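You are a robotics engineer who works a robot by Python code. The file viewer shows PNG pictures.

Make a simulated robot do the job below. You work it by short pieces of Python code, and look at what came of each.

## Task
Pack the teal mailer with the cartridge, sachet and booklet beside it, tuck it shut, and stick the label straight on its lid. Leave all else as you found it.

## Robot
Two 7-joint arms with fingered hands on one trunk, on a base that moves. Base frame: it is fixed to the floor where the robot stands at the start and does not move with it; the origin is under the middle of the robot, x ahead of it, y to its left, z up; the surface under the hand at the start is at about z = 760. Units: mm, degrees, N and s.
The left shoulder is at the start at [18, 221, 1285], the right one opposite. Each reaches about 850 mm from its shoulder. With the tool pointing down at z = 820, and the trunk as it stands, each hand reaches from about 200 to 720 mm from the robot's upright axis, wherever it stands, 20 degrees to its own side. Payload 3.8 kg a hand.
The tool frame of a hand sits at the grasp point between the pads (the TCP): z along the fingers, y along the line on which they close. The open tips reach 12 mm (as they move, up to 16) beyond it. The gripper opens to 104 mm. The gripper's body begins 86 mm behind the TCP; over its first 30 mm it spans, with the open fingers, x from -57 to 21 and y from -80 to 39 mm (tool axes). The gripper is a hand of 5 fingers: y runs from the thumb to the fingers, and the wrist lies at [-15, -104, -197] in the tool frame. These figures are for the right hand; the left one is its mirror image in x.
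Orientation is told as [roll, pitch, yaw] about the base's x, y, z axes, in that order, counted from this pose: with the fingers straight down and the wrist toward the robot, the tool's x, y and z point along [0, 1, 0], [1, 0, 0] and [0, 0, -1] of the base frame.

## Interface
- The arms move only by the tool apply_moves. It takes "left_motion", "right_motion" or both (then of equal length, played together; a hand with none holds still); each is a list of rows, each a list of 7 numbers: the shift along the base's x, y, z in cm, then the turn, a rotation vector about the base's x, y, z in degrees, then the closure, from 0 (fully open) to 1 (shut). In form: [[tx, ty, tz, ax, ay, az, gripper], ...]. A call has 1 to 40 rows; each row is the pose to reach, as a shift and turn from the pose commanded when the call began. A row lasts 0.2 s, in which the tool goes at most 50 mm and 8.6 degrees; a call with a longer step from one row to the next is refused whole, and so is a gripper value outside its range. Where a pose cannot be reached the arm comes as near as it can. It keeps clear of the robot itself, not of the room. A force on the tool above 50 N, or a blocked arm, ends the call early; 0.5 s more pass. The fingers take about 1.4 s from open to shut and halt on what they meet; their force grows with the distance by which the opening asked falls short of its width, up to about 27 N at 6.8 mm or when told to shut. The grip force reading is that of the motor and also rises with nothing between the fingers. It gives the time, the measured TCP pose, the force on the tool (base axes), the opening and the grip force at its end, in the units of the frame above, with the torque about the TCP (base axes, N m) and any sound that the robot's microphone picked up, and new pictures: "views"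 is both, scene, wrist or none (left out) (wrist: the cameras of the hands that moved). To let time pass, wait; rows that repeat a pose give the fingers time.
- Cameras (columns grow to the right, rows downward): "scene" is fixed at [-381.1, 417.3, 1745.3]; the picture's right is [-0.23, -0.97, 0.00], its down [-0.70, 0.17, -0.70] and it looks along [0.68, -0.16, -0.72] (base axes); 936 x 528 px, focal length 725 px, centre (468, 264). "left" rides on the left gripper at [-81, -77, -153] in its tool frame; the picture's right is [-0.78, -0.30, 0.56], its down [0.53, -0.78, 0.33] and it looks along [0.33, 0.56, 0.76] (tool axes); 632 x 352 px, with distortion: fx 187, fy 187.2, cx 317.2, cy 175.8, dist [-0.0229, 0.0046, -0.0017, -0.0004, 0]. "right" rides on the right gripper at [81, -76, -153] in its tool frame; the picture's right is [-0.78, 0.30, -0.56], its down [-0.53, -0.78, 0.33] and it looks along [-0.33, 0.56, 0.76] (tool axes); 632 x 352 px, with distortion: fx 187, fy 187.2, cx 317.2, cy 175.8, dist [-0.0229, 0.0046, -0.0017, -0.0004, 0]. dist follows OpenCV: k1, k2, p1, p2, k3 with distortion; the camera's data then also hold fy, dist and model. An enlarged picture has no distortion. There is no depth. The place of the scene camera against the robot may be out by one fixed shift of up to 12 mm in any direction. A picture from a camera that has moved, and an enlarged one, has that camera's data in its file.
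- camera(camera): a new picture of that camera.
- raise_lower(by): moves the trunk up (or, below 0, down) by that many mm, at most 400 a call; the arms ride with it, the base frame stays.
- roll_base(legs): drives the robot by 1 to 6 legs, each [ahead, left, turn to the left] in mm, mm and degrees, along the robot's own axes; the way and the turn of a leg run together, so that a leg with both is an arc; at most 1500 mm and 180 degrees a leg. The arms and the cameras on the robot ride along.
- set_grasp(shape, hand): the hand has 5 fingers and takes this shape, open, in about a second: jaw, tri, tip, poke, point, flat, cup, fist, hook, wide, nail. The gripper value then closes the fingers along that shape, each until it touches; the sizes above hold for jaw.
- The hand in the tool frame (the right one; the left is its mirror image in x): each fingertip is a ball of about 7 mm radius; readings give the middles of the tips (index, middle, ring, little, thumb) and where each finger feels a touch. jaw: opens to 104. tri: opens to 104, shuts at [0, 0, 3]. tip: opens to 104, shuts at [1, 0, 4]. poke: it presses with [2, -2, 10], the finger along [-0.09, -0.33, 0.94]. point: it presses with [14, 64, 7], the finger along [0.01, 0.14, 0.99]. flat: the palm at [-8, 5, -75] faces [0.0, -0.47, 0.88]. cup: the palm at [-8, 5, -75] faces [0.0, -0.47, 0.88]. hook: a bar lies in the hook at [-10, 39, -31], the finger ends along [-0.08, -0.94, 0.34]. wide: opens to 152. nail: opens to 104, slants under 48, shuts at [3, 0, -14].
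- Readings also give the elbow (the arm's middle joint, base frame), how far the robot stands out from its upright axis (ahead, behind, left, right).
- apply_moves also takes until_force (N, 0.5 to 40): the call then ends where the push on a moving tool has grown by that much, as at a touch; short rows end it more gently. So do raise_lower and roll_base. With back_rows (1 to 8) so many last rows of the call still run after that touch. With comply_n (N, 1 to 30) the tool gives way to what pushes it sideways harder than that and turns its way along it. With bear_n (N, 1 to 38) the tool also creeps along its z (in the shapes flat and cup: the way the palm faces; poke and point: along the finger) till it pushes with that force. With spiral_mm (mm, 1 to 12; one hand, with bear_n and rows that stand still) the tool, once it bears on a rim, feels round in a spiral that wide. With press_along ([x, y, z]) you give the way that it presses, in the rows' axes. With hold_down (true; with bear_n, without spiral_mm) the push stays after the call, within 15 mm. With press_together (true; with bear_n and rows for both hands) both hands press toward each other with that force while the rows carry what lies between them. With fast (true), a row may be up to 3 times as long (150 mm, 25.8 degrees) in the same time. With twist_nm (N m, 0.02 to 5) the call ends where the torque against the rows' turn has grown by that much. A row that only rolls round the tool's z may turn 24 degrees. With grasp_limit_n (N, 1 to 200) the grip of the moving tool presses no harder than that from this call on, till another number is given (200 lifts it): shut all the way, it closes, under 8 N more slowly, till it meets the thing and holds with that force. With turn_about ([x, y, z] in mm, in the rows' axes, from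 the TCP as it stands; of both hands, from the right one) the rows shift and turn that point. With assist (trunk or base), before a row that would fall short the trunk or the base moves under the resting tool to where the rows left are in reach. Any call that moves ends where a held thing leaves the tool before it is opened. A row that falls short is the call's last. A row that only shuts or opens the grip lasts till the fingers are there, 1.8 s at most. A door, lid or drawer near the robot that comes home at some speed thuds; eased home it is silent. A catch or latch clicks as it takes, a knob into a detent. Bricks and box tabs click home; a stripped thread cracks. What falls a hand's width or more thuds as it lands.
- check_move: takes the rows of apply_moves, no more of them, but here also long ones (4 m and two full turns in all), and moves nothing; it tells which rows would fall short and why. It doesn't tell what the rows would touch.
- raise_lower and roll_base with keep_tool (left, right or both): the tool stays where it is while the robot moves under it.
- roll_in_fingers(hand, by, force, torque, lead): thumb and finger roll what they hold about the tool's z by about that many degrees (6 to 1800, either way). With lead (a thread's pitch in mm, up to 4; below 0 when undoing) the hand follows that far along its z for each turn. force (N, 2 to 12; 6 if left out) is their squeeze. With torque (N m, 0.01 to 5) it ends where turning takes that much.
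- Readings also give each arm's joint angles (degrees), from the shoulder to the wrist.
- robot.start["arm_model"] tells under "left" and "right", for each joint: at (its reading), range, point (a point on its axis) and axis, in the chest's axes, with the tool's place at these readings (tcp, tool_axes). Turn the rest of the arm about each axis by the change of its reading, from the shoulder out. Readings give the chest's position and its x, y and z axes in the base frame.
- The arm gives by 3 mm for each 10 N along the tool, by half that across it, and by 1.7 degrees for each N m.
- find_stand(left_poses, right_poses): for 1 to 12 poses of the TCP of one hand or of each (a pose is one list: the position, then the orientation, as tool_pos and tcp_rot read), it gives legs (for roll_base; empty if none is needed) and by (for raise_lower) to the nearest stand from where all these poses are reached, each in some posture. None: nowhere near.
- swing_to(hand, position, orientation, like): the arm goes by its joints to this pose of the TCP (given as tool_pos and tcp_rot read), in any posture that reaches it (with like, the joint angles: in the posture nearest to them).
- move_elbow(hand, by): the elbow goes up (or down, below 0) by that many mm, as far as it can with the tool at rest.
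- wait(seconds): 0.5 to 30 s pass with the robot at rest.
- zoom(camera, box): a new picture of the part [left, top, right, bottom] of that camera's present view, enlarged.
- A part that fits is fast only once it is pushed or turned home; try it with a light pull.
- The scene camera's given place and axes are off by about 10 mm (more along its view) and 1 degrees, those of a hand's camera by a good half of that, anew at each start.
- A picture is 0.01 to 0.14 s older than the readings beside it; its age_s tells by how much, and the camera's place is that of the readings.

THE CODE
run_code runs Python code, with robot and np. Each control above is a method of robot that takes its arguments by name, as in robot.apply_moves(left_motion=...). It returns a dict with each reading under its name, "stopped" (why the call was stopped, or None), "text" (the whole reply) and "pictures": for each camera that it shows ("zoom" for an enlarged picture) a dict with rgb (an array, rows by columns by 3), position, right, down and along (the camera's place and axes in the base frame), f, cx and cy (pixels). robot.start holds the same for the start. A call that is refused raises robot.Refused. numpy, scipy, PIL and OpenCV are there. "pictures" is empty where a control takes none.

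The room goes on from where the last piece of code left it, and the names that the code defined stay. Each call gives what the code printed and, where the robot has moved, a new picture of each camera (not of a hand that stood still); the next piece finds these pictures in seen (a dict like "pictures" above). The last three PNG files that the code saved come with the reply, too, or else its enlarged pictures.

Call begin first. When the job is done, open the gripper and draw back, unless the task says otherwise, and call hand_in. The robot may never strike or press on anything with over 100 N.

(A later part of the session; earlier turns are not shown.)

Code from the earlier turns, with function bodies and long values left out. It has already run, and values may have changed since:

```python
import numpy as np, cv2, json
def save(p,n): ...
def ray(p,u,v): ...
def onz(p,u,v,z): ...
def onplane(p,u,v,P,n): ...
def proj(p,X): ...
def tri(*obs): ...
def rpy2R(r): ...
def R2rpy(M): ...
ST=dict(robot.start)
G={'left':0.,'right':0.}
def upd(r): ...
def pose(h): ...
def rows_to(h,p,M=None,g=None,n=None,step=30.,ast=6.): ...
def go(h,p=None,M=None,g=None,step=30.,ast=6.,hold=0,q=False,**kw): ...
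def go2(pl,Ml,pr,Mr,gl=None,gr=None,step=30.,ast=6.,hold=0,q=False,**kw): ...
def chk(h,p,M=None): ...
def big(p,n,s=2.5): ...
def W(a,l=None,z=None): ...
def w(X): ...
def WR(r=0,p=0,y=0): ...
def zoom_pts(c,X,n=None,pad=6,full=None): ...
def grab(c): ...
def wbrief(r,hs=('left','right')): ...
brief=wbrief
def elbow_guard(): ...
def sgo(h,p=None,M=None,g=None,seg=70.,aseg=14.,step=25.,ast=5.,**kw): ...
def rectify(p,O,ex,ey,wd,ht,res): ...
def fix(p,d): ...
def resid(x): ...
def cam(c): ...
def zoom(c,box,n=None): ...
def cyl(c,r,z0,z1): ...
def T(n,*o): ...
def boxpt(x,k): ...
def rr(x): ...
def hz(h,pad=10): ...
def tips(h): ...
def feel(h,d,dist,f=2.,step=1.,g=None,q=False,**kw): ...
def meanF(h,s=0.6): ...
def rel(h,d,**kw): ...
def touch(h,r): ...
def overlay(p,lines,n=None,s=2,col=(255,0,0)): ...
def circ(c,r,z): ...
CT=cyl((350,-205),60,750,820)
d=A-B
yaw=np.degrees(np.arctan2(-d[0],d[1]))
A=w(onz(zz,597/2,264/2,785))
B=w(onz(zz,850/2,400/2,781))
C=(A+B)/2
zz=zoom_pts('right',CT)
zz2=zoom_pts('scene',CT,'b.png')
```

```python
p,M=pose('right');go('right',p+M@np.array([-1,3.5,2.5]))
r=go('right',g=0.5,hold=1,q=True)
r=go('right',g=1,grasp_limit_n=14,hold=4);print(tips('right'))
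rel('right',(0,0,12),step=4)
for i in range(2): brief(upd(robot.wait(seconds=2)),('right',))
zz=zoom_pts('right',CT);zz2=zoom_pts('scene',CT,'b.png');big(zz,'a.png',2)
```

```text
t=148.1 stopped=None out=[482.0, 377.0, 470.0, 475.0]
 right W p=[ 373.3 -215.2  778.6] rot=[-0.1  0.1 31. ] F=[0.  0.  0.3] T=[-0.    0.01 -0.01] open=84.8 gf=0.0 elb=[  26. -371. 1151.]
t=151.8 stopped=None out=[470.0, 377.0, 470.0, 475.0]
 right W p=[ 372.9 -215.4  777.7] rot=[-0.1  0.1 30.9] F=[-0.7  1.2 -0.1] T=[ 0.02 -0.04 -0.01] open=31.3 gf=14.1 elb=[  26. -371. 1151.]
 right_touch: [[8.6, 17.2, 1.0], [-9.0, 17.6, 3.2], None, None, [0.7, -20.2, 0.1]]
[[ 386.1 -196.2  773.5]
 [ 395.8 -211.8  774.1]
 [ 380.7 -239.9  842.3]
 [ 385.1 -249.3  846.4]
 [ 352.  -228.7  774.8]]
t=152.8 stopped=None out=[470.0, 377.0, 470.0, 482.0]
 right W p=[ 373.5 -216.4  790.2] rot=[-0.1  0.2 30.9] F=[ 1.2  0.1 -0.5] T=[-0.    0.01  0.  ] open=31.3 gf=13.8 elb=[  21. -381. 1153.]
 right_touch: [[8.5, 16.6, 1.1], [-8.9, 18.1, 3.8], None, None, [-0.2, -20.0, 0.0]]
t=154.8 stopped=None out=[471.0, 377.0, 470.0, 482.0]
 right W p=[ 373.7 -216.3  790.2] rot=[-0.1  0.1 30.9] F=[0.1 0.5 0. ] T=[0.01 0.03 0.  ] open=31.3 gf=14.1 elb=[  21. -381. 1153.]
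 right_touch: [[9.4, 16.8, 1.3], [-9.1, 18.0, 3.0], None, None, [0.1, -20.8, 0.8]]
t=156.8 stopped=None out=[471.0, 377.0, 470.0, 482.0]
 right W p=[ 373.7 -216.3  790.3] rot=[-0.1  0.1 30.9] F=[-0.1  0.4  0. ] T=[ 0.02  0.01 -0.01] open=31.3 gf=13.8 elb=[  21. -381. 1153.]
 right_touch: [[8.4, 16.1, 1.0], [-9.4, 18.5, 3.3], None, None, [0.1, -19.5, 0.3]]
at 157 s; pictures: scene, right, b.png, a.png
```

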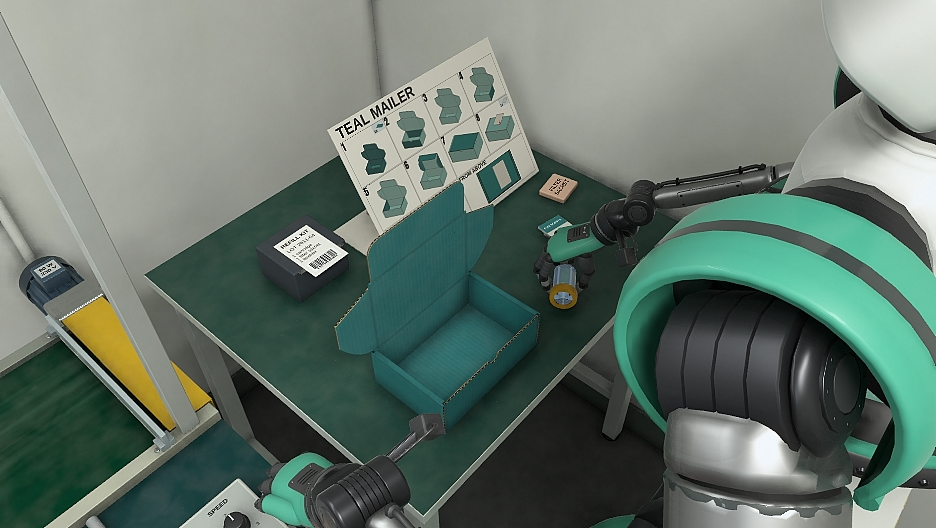

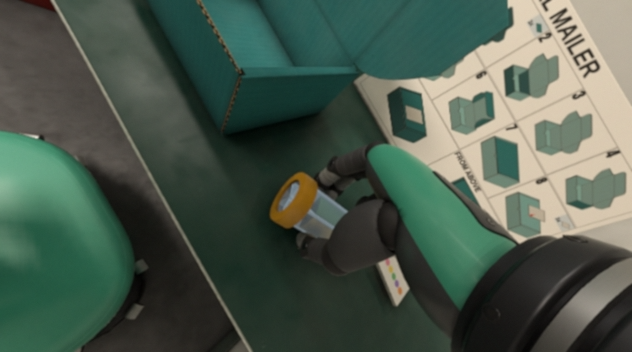

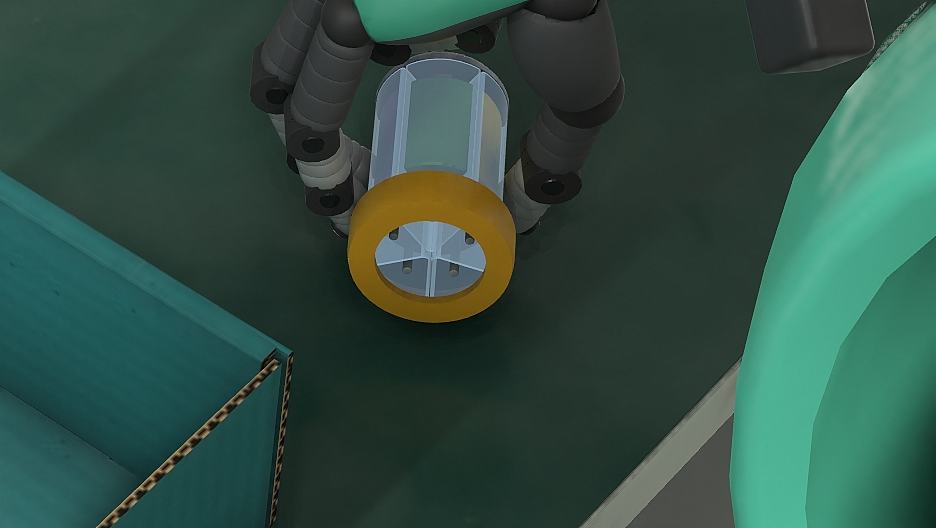

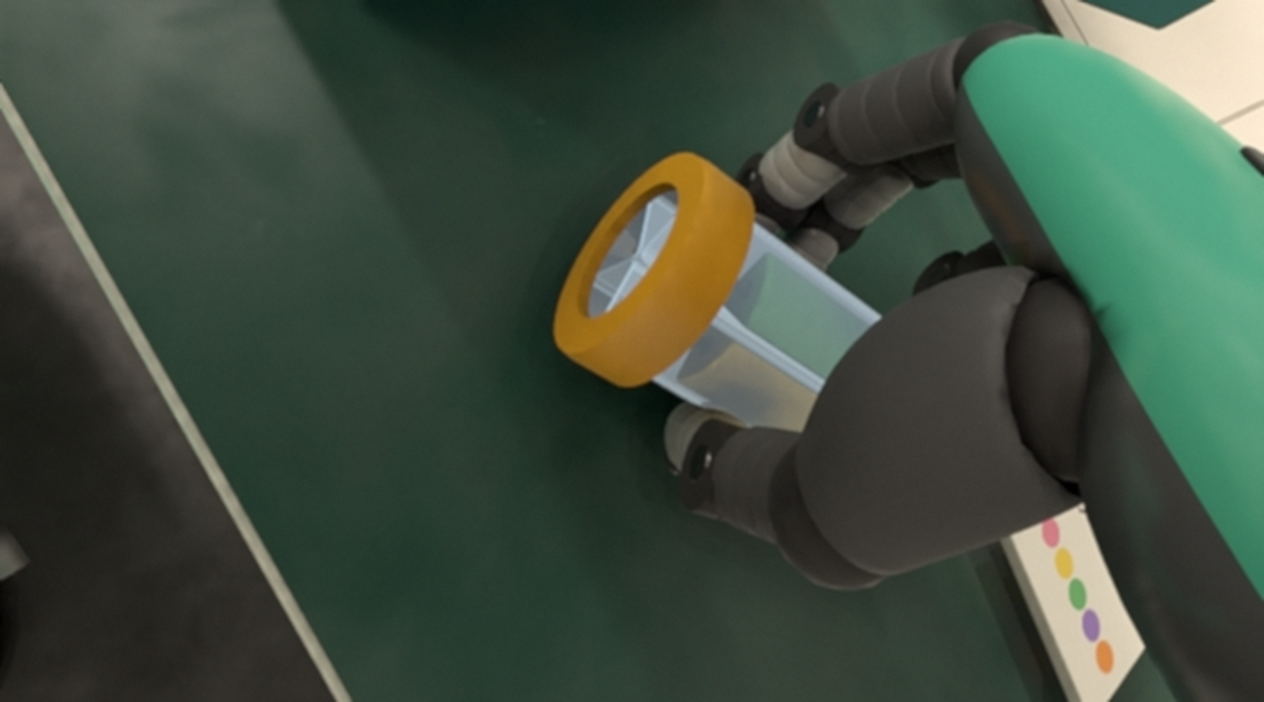

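```python
kw=dict(step=14,ast=3.5,seg=110,aseg=25)
sgo('right',W(375,-212,880),WR(0,0,15),**kw)
sgo('right',W(405,-60,882),WR(0,0,5),**kw)
sgo('right',W(424,48,880),WR(0,0,3),**kw)
go('right',W(424,48,805),step=10,until_force=4)
zz2=zoom('scene',[320,200,560,440],'b.png')
```

```text
t=158.7 stopped=None out=[474.0, 377.0, 470.0, 489.0]
 right W p=[ 374.6 -211.6  882.5] rot=[ 0.3 -0.1 15.3] F=[ 0.1  0.  -0.1] T=[ 0.02 -0.04  0.03] open=31.3 gf=13.9 elb=[ -15. -385. 1154.]
 right_touch: [[8.9, 17.4, 1.2], [-8.9, 18.0, 2.3], None, None, [0.1, -20.3, 0.2]]
t=161.9 stopped=None out=[503.0, 377.0, 470.0, 364.0]
 right W p=[405.2 -60.3 882.6] rot=[-0.2 -0.1  5. ] F=[-0.6  0.1 -0.5] T=[0.   0.   0.02] open=31.3 gf=14.0 elb=[  20. -257. 1092.]
 right_touch: [[9.2, 17.2, 1.1], [-9.4, 17.1, 2.8], None, None, [-0.1, -19.5, -0.7]]
t=163.9 stopped=None out=[521.0, 377.0, 470.0, 364.0]
 right W p=[424.   50.2 879.6] rot=[ 0.1 -0.2  3.3] F=[ 1.   0.8 -0.8] T=[ 0.01 -0.06  0.  ] open=31.3 gf=13.4 elb=[  83. -202. 1102.]
 right_touch: [[9.2, 16.6, 0.9], [-8.0, 18.7, 2.8], None, None, [-0.3, -20.5, -0.4]]
t=167.6 stopped=None out=[520.0, 377.0, 470.0, 364.0]
 right W p=[423.2  43.8 804.4] rot=[ 0.2 -0.2  3.3] F=[-0.1  0.1 -0.1] T=[ 0.01  0.01 -0.03] open=31.3 gf=13.6 elb=[  86. -186. 1103.]
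 right_touch: [[8.4, 17.2, 1.2], [-8.5, 16.4, 2.0], None, None, [0.0, -19.7, 0.2]]
at 168 s; pictures: scene, right, b.png
```

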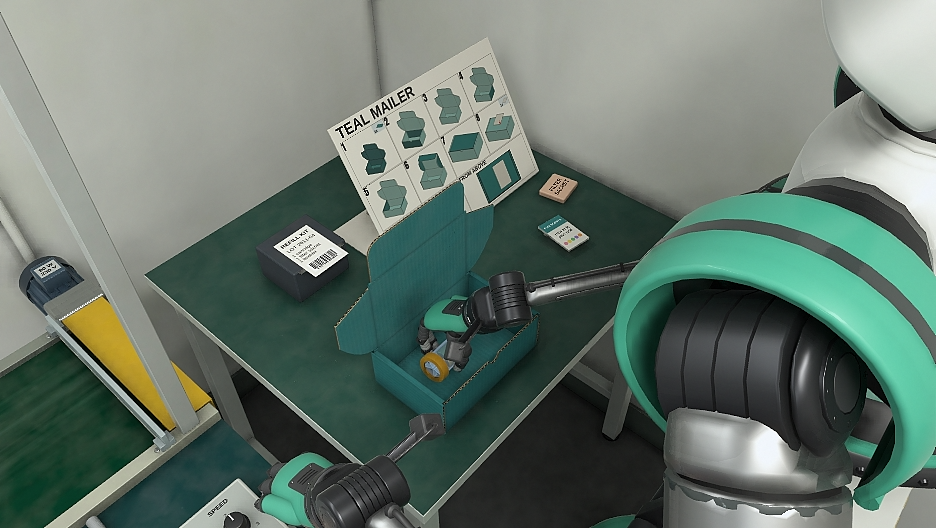

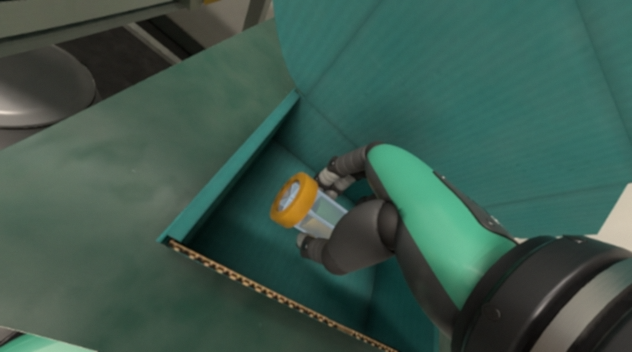

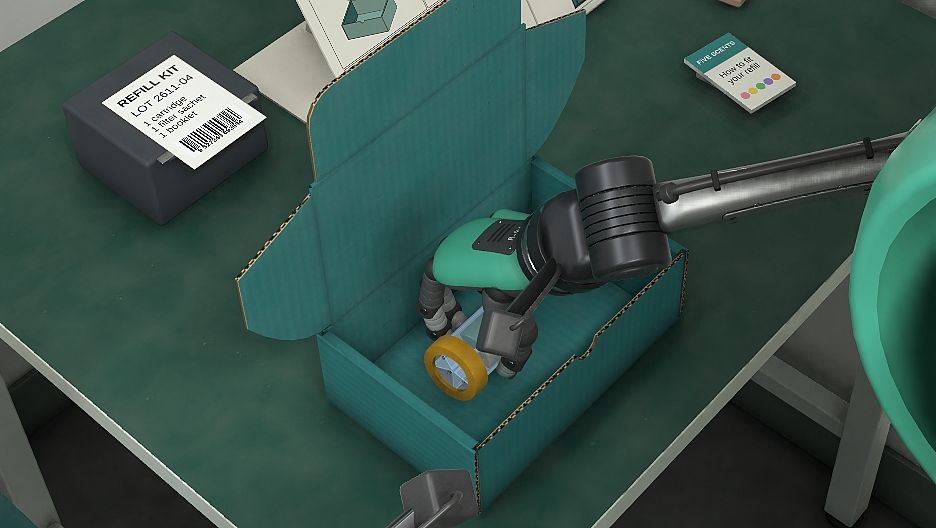

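```python
go('right',W(427,47,798),step=8,q=True)
r=feel('right',(0,0,-1),24,f=2,step=1.5)
if r['stopped'] and pose('right')[0][2]<788:
    go('right',g=0.62,hold=2)
    go('right',g=0.5,hold=2)
    rel('right',(-3,0,110),step=12)
zz2=zoom('scene',[320,200,560,440],'b.png')
```

```text
t=171.9 stopped=stopped in row 15 (right hand): the force on the tool changed by as much as was asked; the commanded pose now lies on the row's line, as far along as the tool got out=[525.0, 377.0, 470.0, 364.0]
 right W p=[427.9  47.8 779.5] rot=[ 0.2 -0.2  3.3] F=[0.  0.  0.3] T=[-0.02  0.03  0.03] open=30.5 gf=13.7 elb=[  95. -168. 1112.]
 right_touch: [[7.9, 17.1, 2.3], [-8.3, 17.9, 2.4], None, None, [0.0, -20.4, -0.2]]
t=173.6 stopped=None out=[528.0, 377.0, 470.0, 364.0]
 right W p=[427.7  47.3 779.8] rot=[ 0.2 -0.2  3.3] F=[-0.3  1.   0.3] T=[-0.01 -0.    0.  ] open=39.4 gf=0.2 elb=[  96. -171. 1113.]
t=174.8 stopped=None out=[532.0, 377.0, 470.0, 364.0]
 right W p=[427.7  47.3 779.8] rot=[ 0.2 -0.2  3.3] F=[ 0.1  0.3 -0.4] T=[-0.01 -0.02  0.03] open=50.3 gf=0.1 elb=[  96. -171. 1113.]
t=177.3 stopped=None out=[527.0, 377.0, 470.0, 364.0]
 right W p=[422.6  47.8 888.1] rot=[ 0.2 -0.2  3.3] F=[-0.6 -0.5  0.5] T=[ 0.01  0.   -0.03] open=50.3 gf=0.1 elb=[  83. -204. 1106.]
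at 177 s; pictures: scene, right, b.png
```

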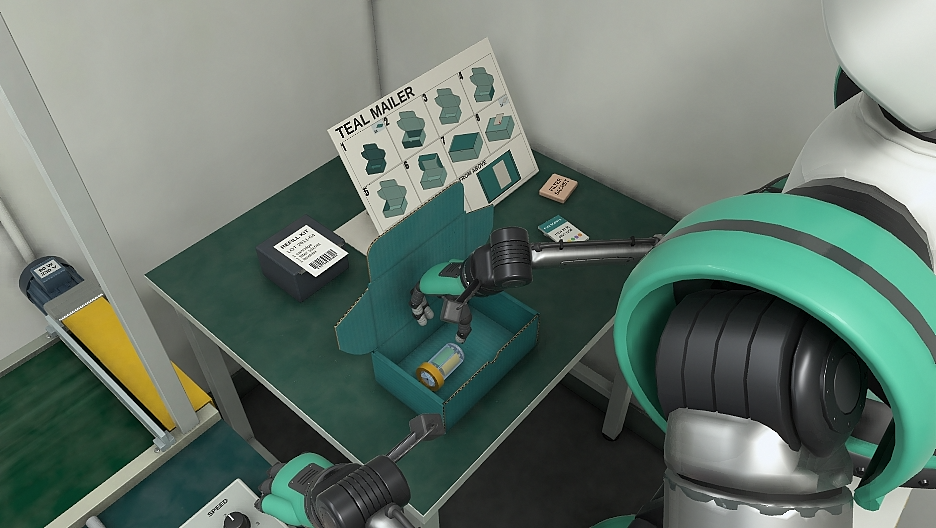

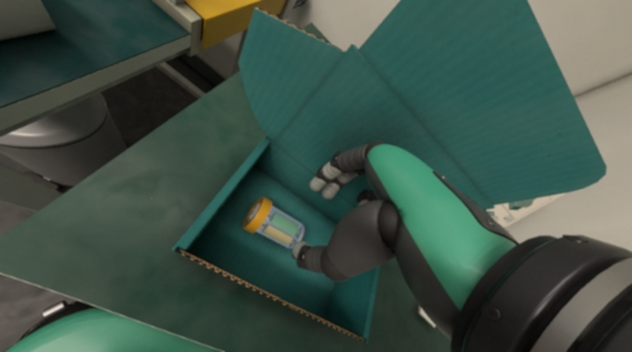

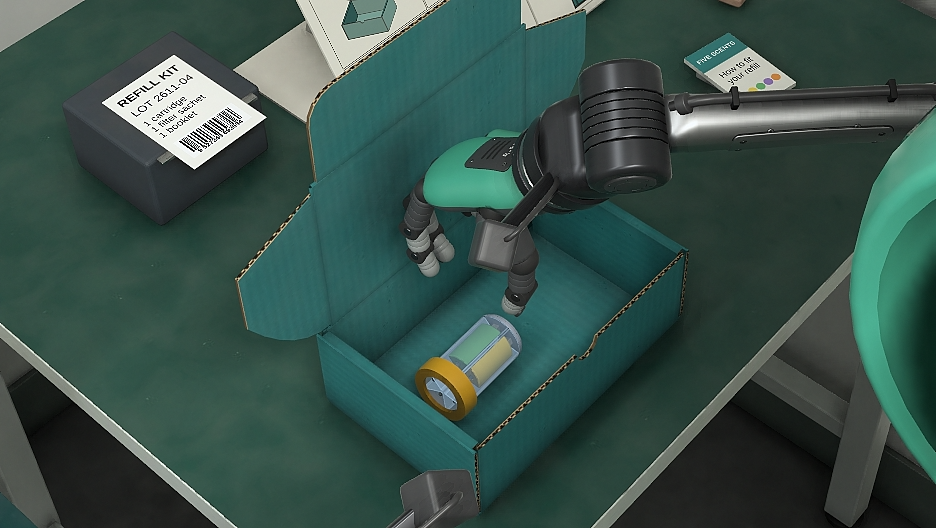

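```python
def elbow_guard():
    for i in range(3):
        if w(ST['right_elbow'])[1]<-425:
            upd(robot.move_elbow(hand='right',by=-30)); print('  elbow lowered',w(ST['right_elbow']))
        else: break
    if w(ST['right_elbow'])[1]<-445 or ST['stands out'][3]>566: raise RuntimeError('near wall %s'%ST['stands out'])
sgo('right',W(395,-150,905),WR(0,0,0),seg=110)
sgo('right',W(420,-300,900),WR(-10,0,-5),g=0.22)
sgo('right',W(520,-400,850),WR(-15,0,0),seg=50)
sgo('right',W(545,-445,830),WR(-15,0,5),seg=25)
SA=cyl((552,-462),55,755,780)
zz=zoom_pts('right',SA);zz2=zoom_pts('scene',SA,'b.png');big(zz,'a.png',2)
```

```text
t=180.1 stopped=None out=[497.0, 377.0, 469.0, 451.0]
 right W p=[ 394.5 -148.3  906.3] rot=[ 0.   0.1 -0.2] F=[ 1.  -0.5  0.6] T=[-0.03 -0.01 -0.01] open=50.3 gf=0.1 elb=[  18. -346. 1131.]
t=183.1 stopped=None out=[532.0, 377.0, 470.0, 496.0]
 right W p=[ 420.2 -300.5  900.6] rot=[-10.1  -0.1  -5.1] F=[-1.   0.6 -0.5] T=[-0.   -0.04  0.03] open=81.3 gf=0.0 elb=[  21. -390. 1161.]
t=186.2 stopped=None out=[630.0, 377.0, 470.0, 469.0]
 right W p=[ 519.2 -401.8  851.8] rot=[-15.   -0.1  -0.1] F=[-0.4  0.1  0.3] T=[ 0.03  0.01 -0.02] open=81.3 gf=0.0 elb=[ 114. -354. 1175.]
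t=188.7 stopped=None out=[655.0, 377.0, 470.0, 512.0]
 right W p=[ 542.8 -445.7  831.7] rot=[-15.   -0.1   4.5] F=[0.6 0.5 0.4] T=[0.04 0.03 0.01] open=81.3 gf=0.0 elb=[ 180. -309. 1204.]
at 189 s; pictures: scene, right, b.png, a.png
```

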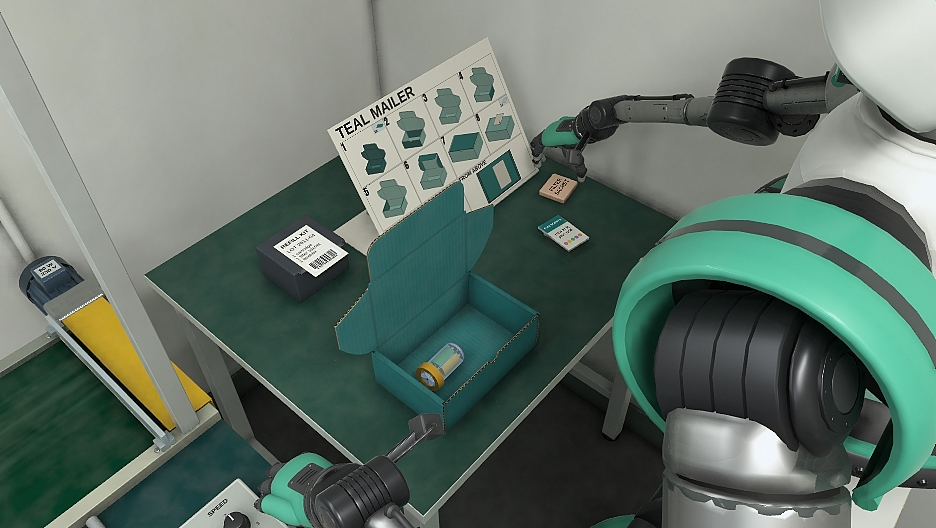

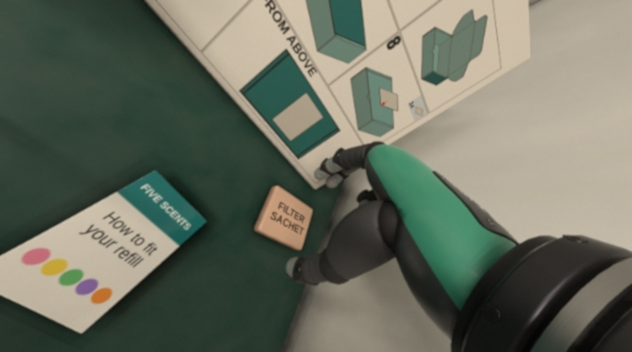

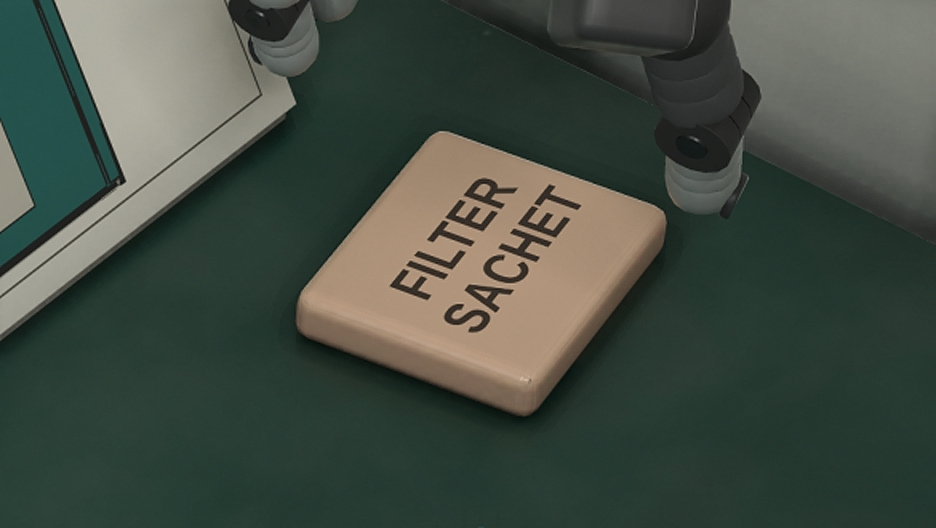

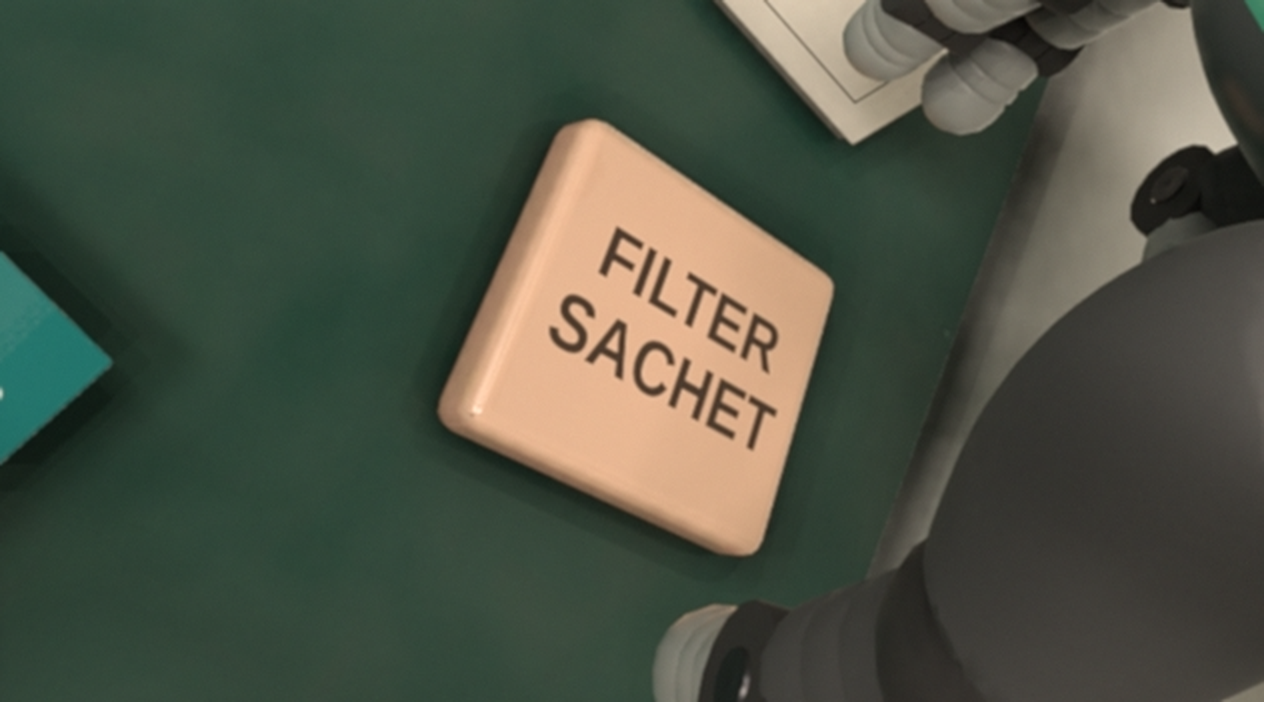

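```python
for z in (772,775):
    cs=np.array([w(onz(zz,u/2,v/2,z)) for u,v in[(592,112),(838,280),(757,563),(468,420)]]);print(cs.mean(0),np.linalg.norm(cs-np.roll(cs,1,0),axis=1),cs[0]+cs[1]-cs[2]-cs[3])
C=cs.mean(0)
r=upd(robot.raise_lower(by=-90,keep_tool='both'));brief(r)
sgo('right',W(C[0],C[1],805),WR(-10,0,8.5),g=0.28,seg=20)
zz=zoom_pts('right',SA);zz2=zoom_pts('scene',SA,'b.png');big(zz,'a.png',2);print(tips('right'))
```

```text
[ 550.2 -461.   772. ] [57.8 70.6 59.2 69.2] [115.5  18.9   0. ]
[ 548.7 -459.   775. ] [56.9 69.5 58.3 68.1] [113.7  18.6   0. ]
t=190.7 stopped=None out=[654.0, 377.0, 493.0, 513.0]
 left W p=[302.7 378.9 953.2] rot=[ 0.5  0.1 -0.3] F=[ 0.2 -0.4  0.1] T=[-0.04  0.    0.02] open=103.8 gf=0.1 elb=[-124.  443. 1096.]
 right W p=[ 544.2 -446.1  832.4] rot=[-15.1  -0.1   4.5] F=[-0.7 -0.5  0.8] T=[ 0.    0.   -0.01] open=81.3 gf=0.0 elb=[ 122. -393. 1119.]
t=192.8 stopped=None out=[658.0, 377.0, 492.0, 527.0]
 right W p=[ 548.  -457.6  807.5] rot=[-9.7  0.1  8.5] F=[ 0.4 -0.8 -0.7] T=[-0.    0.01  0.03] open=74.7 gf=0.2 elb=[ 143. -371. 1121.]
[[ 590.3 -443.7  802.6]
 [ 592.7 -460.9  804.9]
 [ 543.9 -473.8  867.2]
 [ 543.8 -483.4  874.7]
 [ 503.9 -464.7  804.2]]
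at 193 s; pictures: scene, right, b.png, a.png
```

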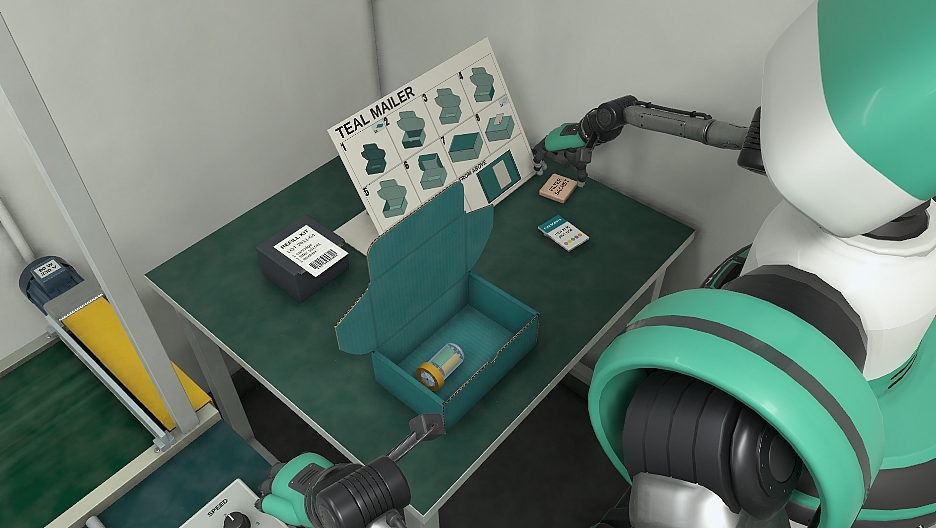

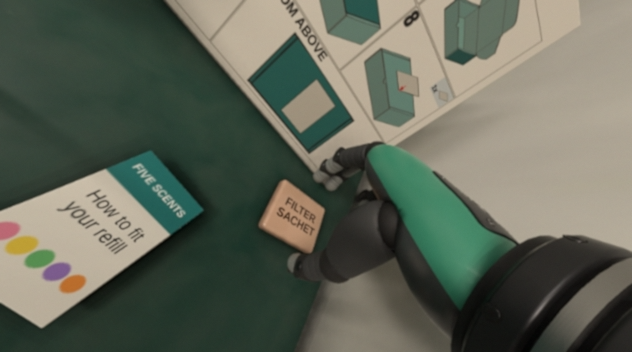

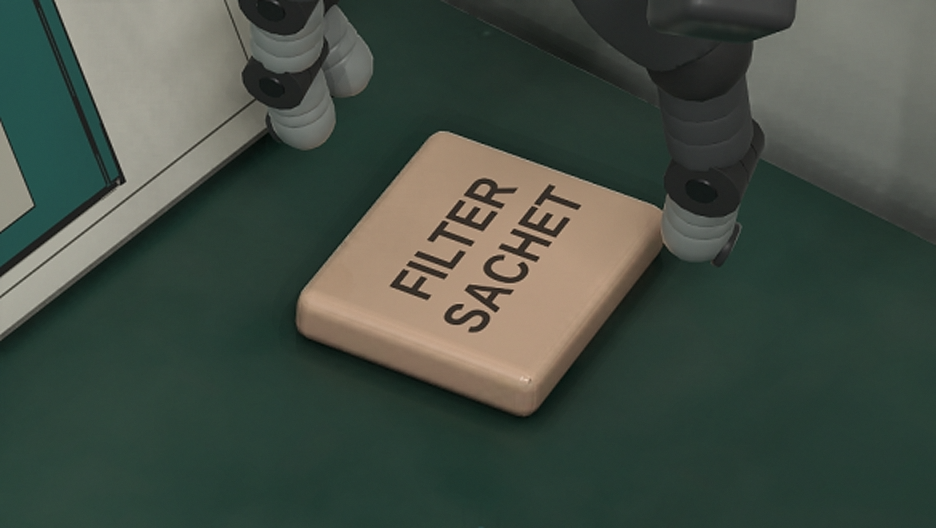

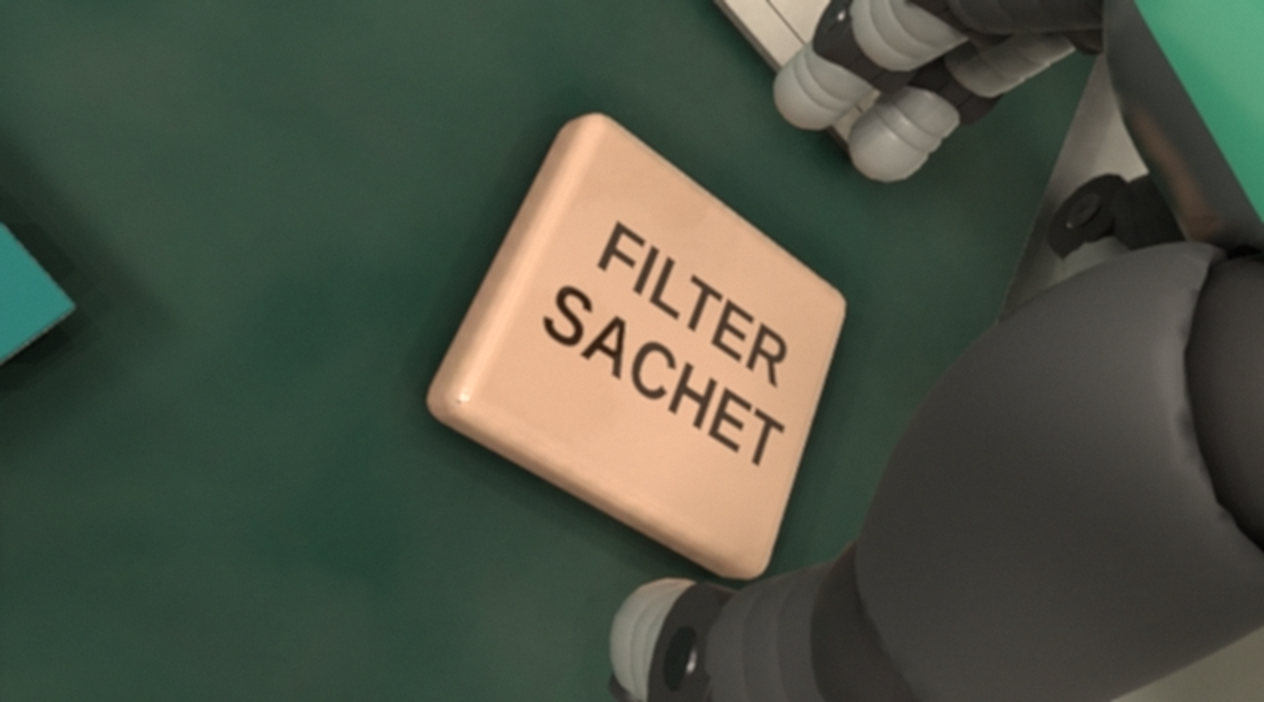

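```python
sgo('right',W(550,-461,785),WR(-3,0,9),seg=12,step=6)
r=feel('right',(0,0,-1),18,f=2,step=1);print(tips('right'))
rel('right',(0,0,0.5),q=True)
r=go('right',g=1,grasp_limit_n=10,hold=4);print(tips('right'))
rel('right',(0,0,12),step=4)
for i in range(2): brief(upd(robot.wait(seconds=2)),('right',))
zz=zoom_pts('right',SA);zz2=zoom_pts('scene',SA,'b.png');big(zz,'a.png',2)
```

```text
t=195.1 stopped=None out=[661.0, 377.0, 492.0, 557.0]
 right W p=[ 550.  -459.3  788.1] rot=[-3.5  0.   8.7] F=[-0.2  0.6  0.4] T=[0.01 0.01 0.01] open=74.7 gf=0.0 elb=[ 201. -331. 1141.]
t=196.5 stopped=None out=[659.0, 377.0, 493.0, 555.0]
 right W p=[ 548.3 -458.4  783.2] rot=[-3.4  0.3  8.8] F=[ 0.4 -0.5 -0.1] T=[0.   0.02 0.04] open=74.7 gf=0.0 elb=[ 199. -330. 1140.]
[[ 590.4 -443.8  779. ]
 [ 593.  -461.1  779.3]
 [ 545.5 -480.9  840.8]
 [ 545.6 -491.2  847.3]
 [ 504.2 -465.3  780. ]]
t=199.5 stopped=None out=[645.0, 377.0, 493.0, 554.0]
 right W p=[ 546.8 -457.9  784.7] rot=[-3.5  0.2  8.7] F=[-1.2 -0.6  3.1] T=[ 0.03  0.03 -0.04] open=34.0 gf=4.7 elb=[ 193. -335. 1137.]
 right_touch: [[11.9, 24.2, 12.2], None, None, None, [2.9, -33.9, 11.7]]
[[ 568.2 -445.8  779.8]
 [ 566.7 -463.8  782.5]
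 [ 544.4 -479.9  845.6]
 [ 543.6 -490.4  852.7]
 [ 516.9 -462.5  782.2]]
t=200.5 stopped=stopped in row 3 (right hand): the held thing left the tool; the commanded pose is now the measured one out=[640.0, 377.0, 493.0, 553.0]
 right W p=[ 547.1 -456.5  786.2] rot=[-3.5  0.3  9. ] F=[-0.5 -0.  -0.2] T=[-0.    0.05 -0.01] open=16.5 gf=0.0 elb=[ 180. -345. 1130.]
t=202.6 stopped=None out=[631.0, 377.0, 493.0, 553.0]
 right W p=[ 547.1 -456.8  786.6] rot=[-3.5  0.3  8.8] F=[ 0.   1.4 -0.5] T=[ 0.01  0.   -0.03] open=0.0 gf=10.3 elb=[ 180. -345. 1130.]
t=204.6 stopped=None out=[631.0, 377.0, 493.0, 553.0]
 right W p=[ 547.1 -456.8  786.6] rot=[-3.5  0.3  8.8] F=[ 0.6 -0.1  0.6] T=[-0.02 -0.02 -0.01] open=0.0 gf=10.4 elb=[ 180. -345. 1130.]
at 205 s; pictures: scene, right, b.png, a.png
```

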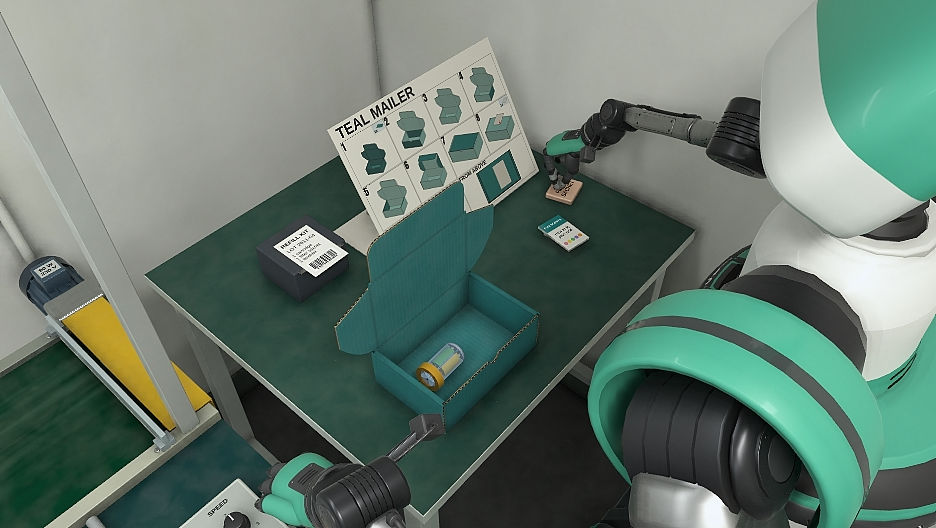

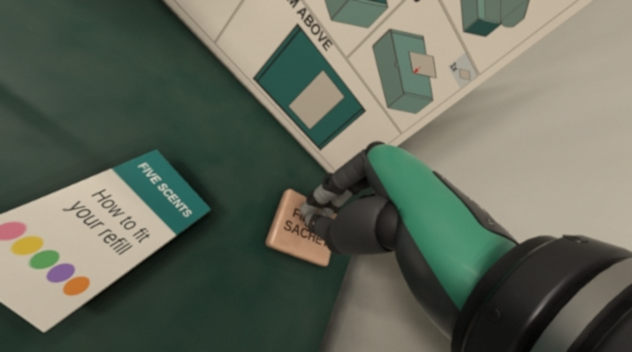

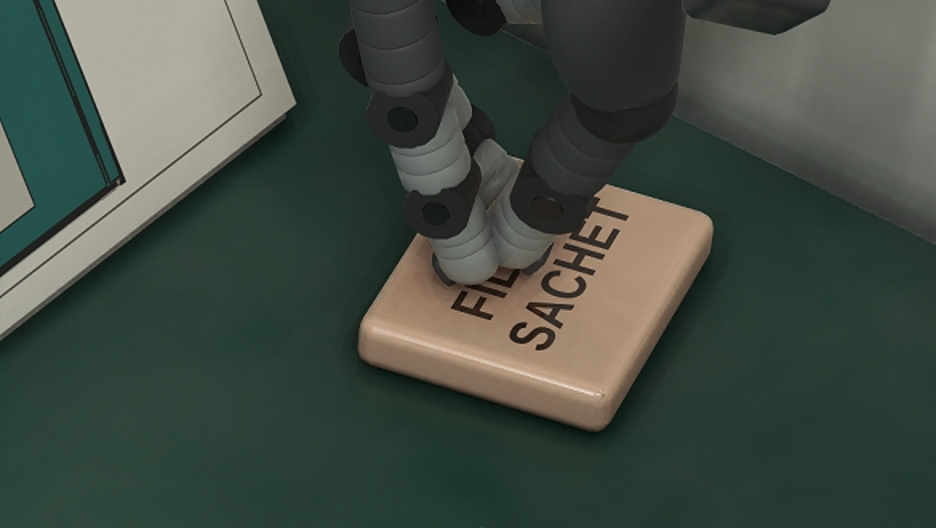

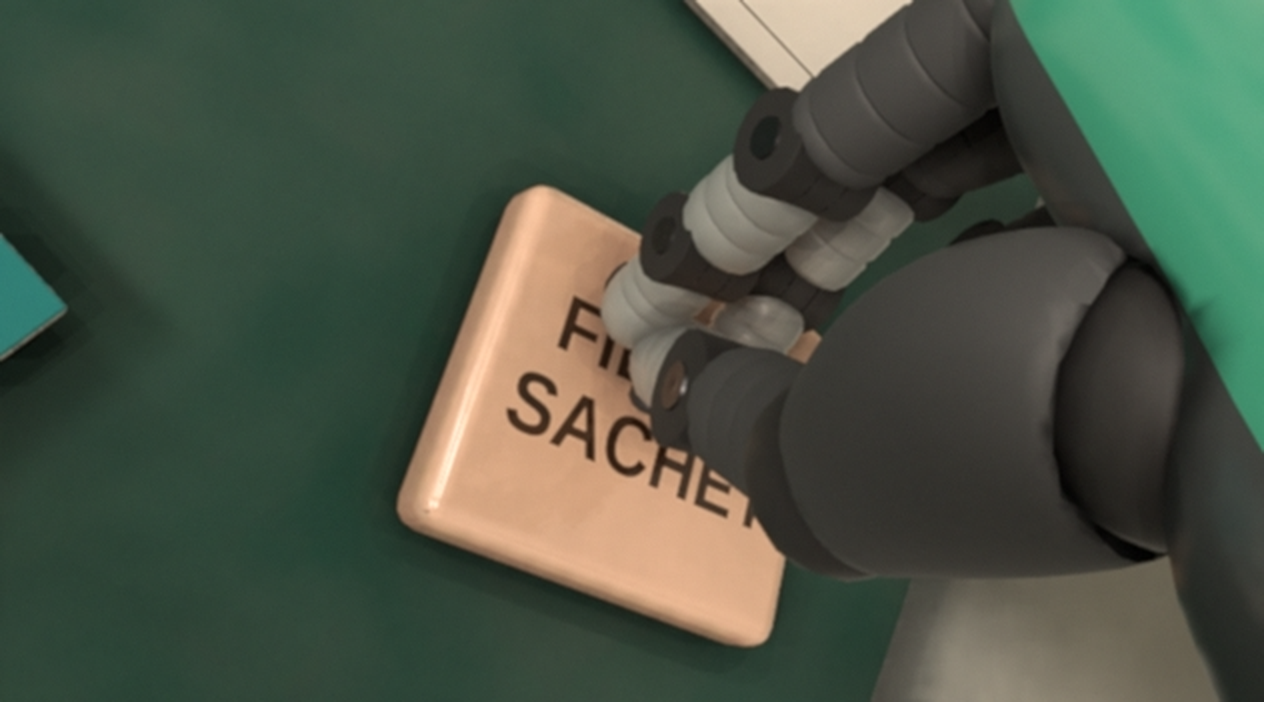

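```python
print(robot.check_move(right_motion=rows_to('right',W(540,-460,770)))['text'],ST['right_joint angles'])
rel('right',(0,0,22),step=8)
go('right',g=0.25,hold=2)
r=upd(robot.raise_lower(by=-80,keep_tool='both'));brief(r);elbow_guard()
print(robot.check_move(right_motion=rows_to('right',W(540,-460,765)))['text'],ST['right_joint angles'])
zz=zoom_pts('right',SA);big(zz,'a.png',2)
```

```text
every row is in reach
right fingertips at the last pose, as now bent (base frame): [[703.0, -37.0, 766.0], [716.0, -50.0, 769.0], [720.0, -61.0, 837.0], [728.0, -70.0, 844.0], [705.0, -47.0, 769.0]] [47.8, 33.6, -33.4, 22.0, 77.5, -36.2, -48.9]
t=205.6 stopped=None out=[631.0, 377.0, 493.0, 551.0]
 right W p=[ 546.9 -456.2  811. ] rot=[-3.5  0.3  8.8] F=[-0.4 -0.1 -0.1] T=[ 0.    0.   -0.01] open=0.0 gf=9.6 elb=[ 156. -367. 1126.]
t=207.2 stopped=None out=[659.0, 377.0, 493.0, 551.0]
 right W p=[ 546.8 -456.2  810.7] rot=[-3.4  0.3  8.8] F=[ 0.4 -1.   1.1] T=[-0.01 -0.    0.02] open=77.7 gf=0.0 elb=[ 158. -368. 1127.]
t=209.1 stopped=None out=[659.0, 377.0, 509.0, 544.0]
 left W p=[302.8 379.7 951.7] rot=[ 0.5  0.1 -0.3] F=[ 1.3 -0.6  0.2] T=[-0.02  0.   -0.01] open=103.8 gf=0.1 elb=[-102.  458. 1027.]
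 right W p=[ 546.8 -455.3  811.3] rot=[-3.5  0.2  8.9] F=[ 0.8 -0.3 -0.2] T=[-0.03 -0.01 -0.01] open=77.7 gf=0.1 elb=[ 125. -419. 1067.]
every row is in reach
right fingertips at the last pose, as now bent (base frame): [[735.0, -7.0, 759.0], [748.0, -19.0, 760.0], [720.0, -65.0, 821.0], [727.0, -74.0, 828.0], [676.0, -79.0, 761.0]] [40.6, 53.8, -34.9, 61.7, 69.2, -45.9, -18.5]
at 209 s; pictures: scene, right, a.png
```

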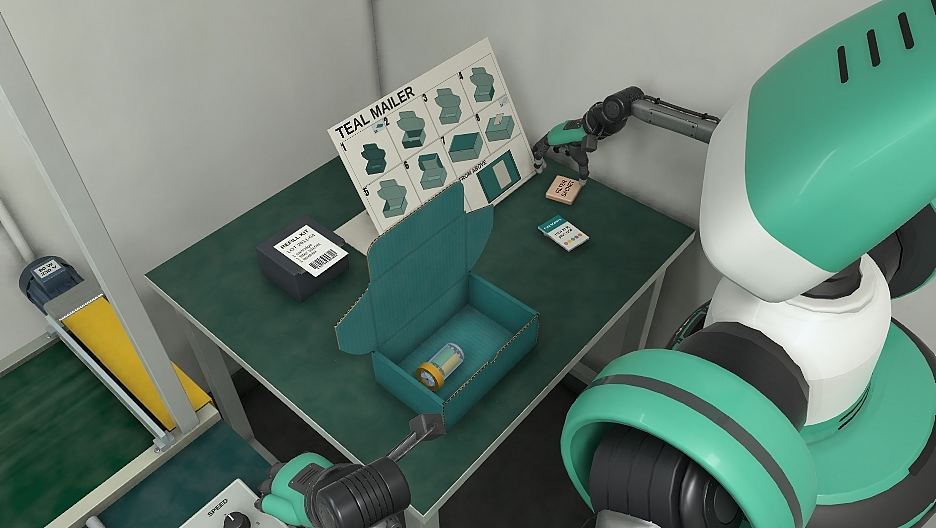

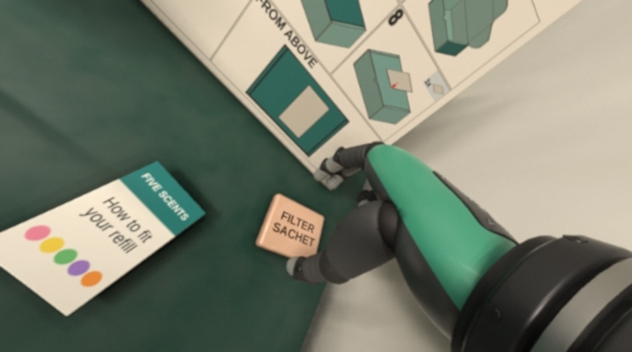

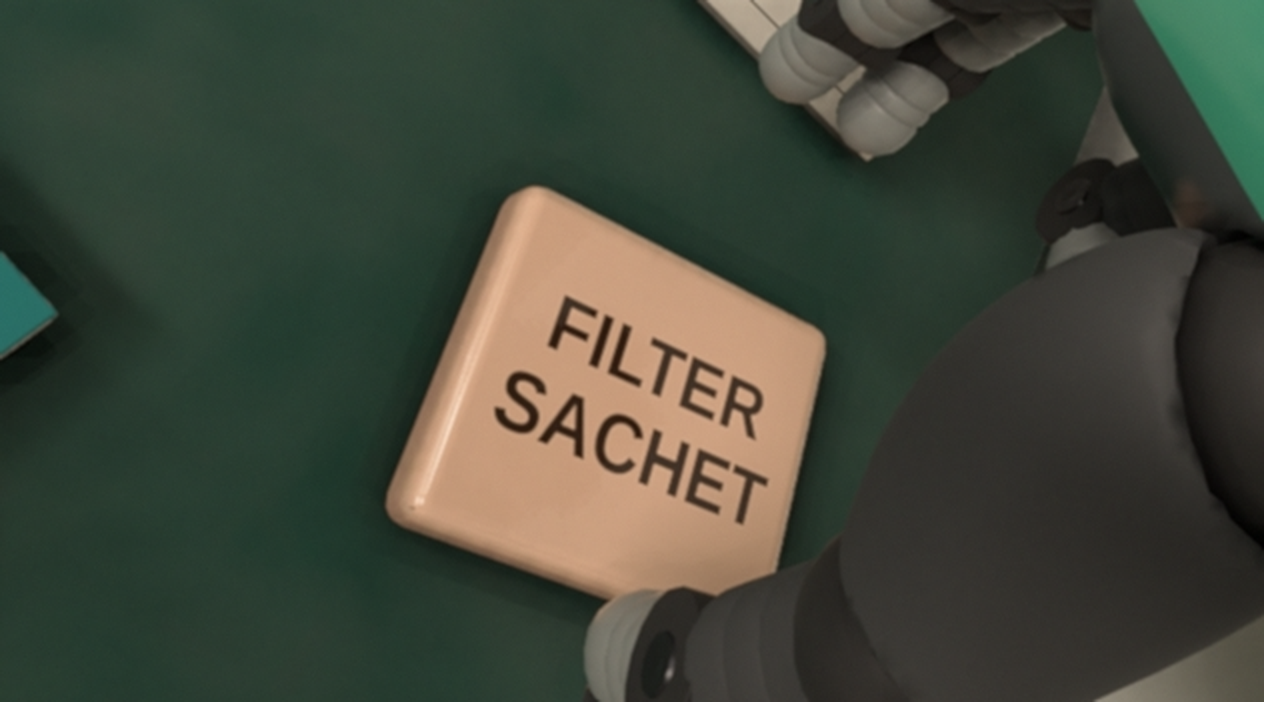

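```python
_wb=wbrief
def brief(r,hs=('left','right')):
    _wb(r,hs)
    for ln in r['text'].split('\n'):
        if 'short' in ln: print(' !!',ln)
cs=np.array([w(onz(zz,u/2,v/2,773)) for u,v in[(533,180),(830,332),(403,515)]]);C=(cs[1]+cs[2])/2;d=cs[0]-cs[1];yaw=np.degrees(np.arctan2(-d[0],d[1]));print(C,yaw,np.linalg.norm(cs-cs[0],axis=1))
sgo('right',W(C[0],C[1],800),WR(-4,0,yaw),seg=12,step=6)
sgo('right',W(C[0],C[1],786),WR(-3,0,yaw),seg=15,step=6)
r=feel('right',(0,0,-1),19,f=2,step=1);print(tips('right'))
zz=zoom_pts('right',SA);zz2=zoom_pts('scene',SA,'b.png');big(zz,'a.png',2)
```

```text
[ 536.3 -463.2  773. ] 14.309510713600444 [ 0.  69.4 57.7]
t=210.8 stopped=None out=[647.0, 377.0, 509.0, 562.0]
 right W p=[ 535.5 -463.1  800. ] rot=[-4.1  0.2 14.6] F=[ 0.3 -0.6 -0.5] T=[ 0.   -0.01  0.  ] open=77.7 gf=0.1 elb=[ 119. -424. 1066.]
t=211.9 stopped=None out=[650.0, 377.0, 509.0, 566.0]
 right W p=[ 538.9 -460.9  785.5] rot=[-3.4  0.  14.5] F=[-0.1 -0.6  0.1] T=[ 0.01 -0.02  0.  ] open=77.7 gf=0.1 elb=[ 125. -417. 1059.]
t=215.8 stopped=stopped in row 17 (right hand): the force on the tool changed by as much as was asked; the commanded pose now lies on the row's line, as far along as the tool got out=[649.0, 377.0, 509.0, 567.0]
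 right W p=[ 536.6 -462.1  771.7] rot=[-3.4 -0.1 14.5] F=[-0.1  0.5  0.5] T=[ 0.05 -0.05  0.02] open=77.2 gf=0.0 elb=[ 128. -411. 1054.]
 right_touch: [[12.8, 50.2, 11.0], None, None, None, None]
[[ 578.5 -442.1  767.2]
 [ 583.5 -458.9  767.8]
 [ 535.2 -484.8  829.9]
 [ 536.9 -496.1  835.8]
 [ 491.8 -473.8  768.7]]
at 216 s; pictures: scene, right, b.png, a.png
```

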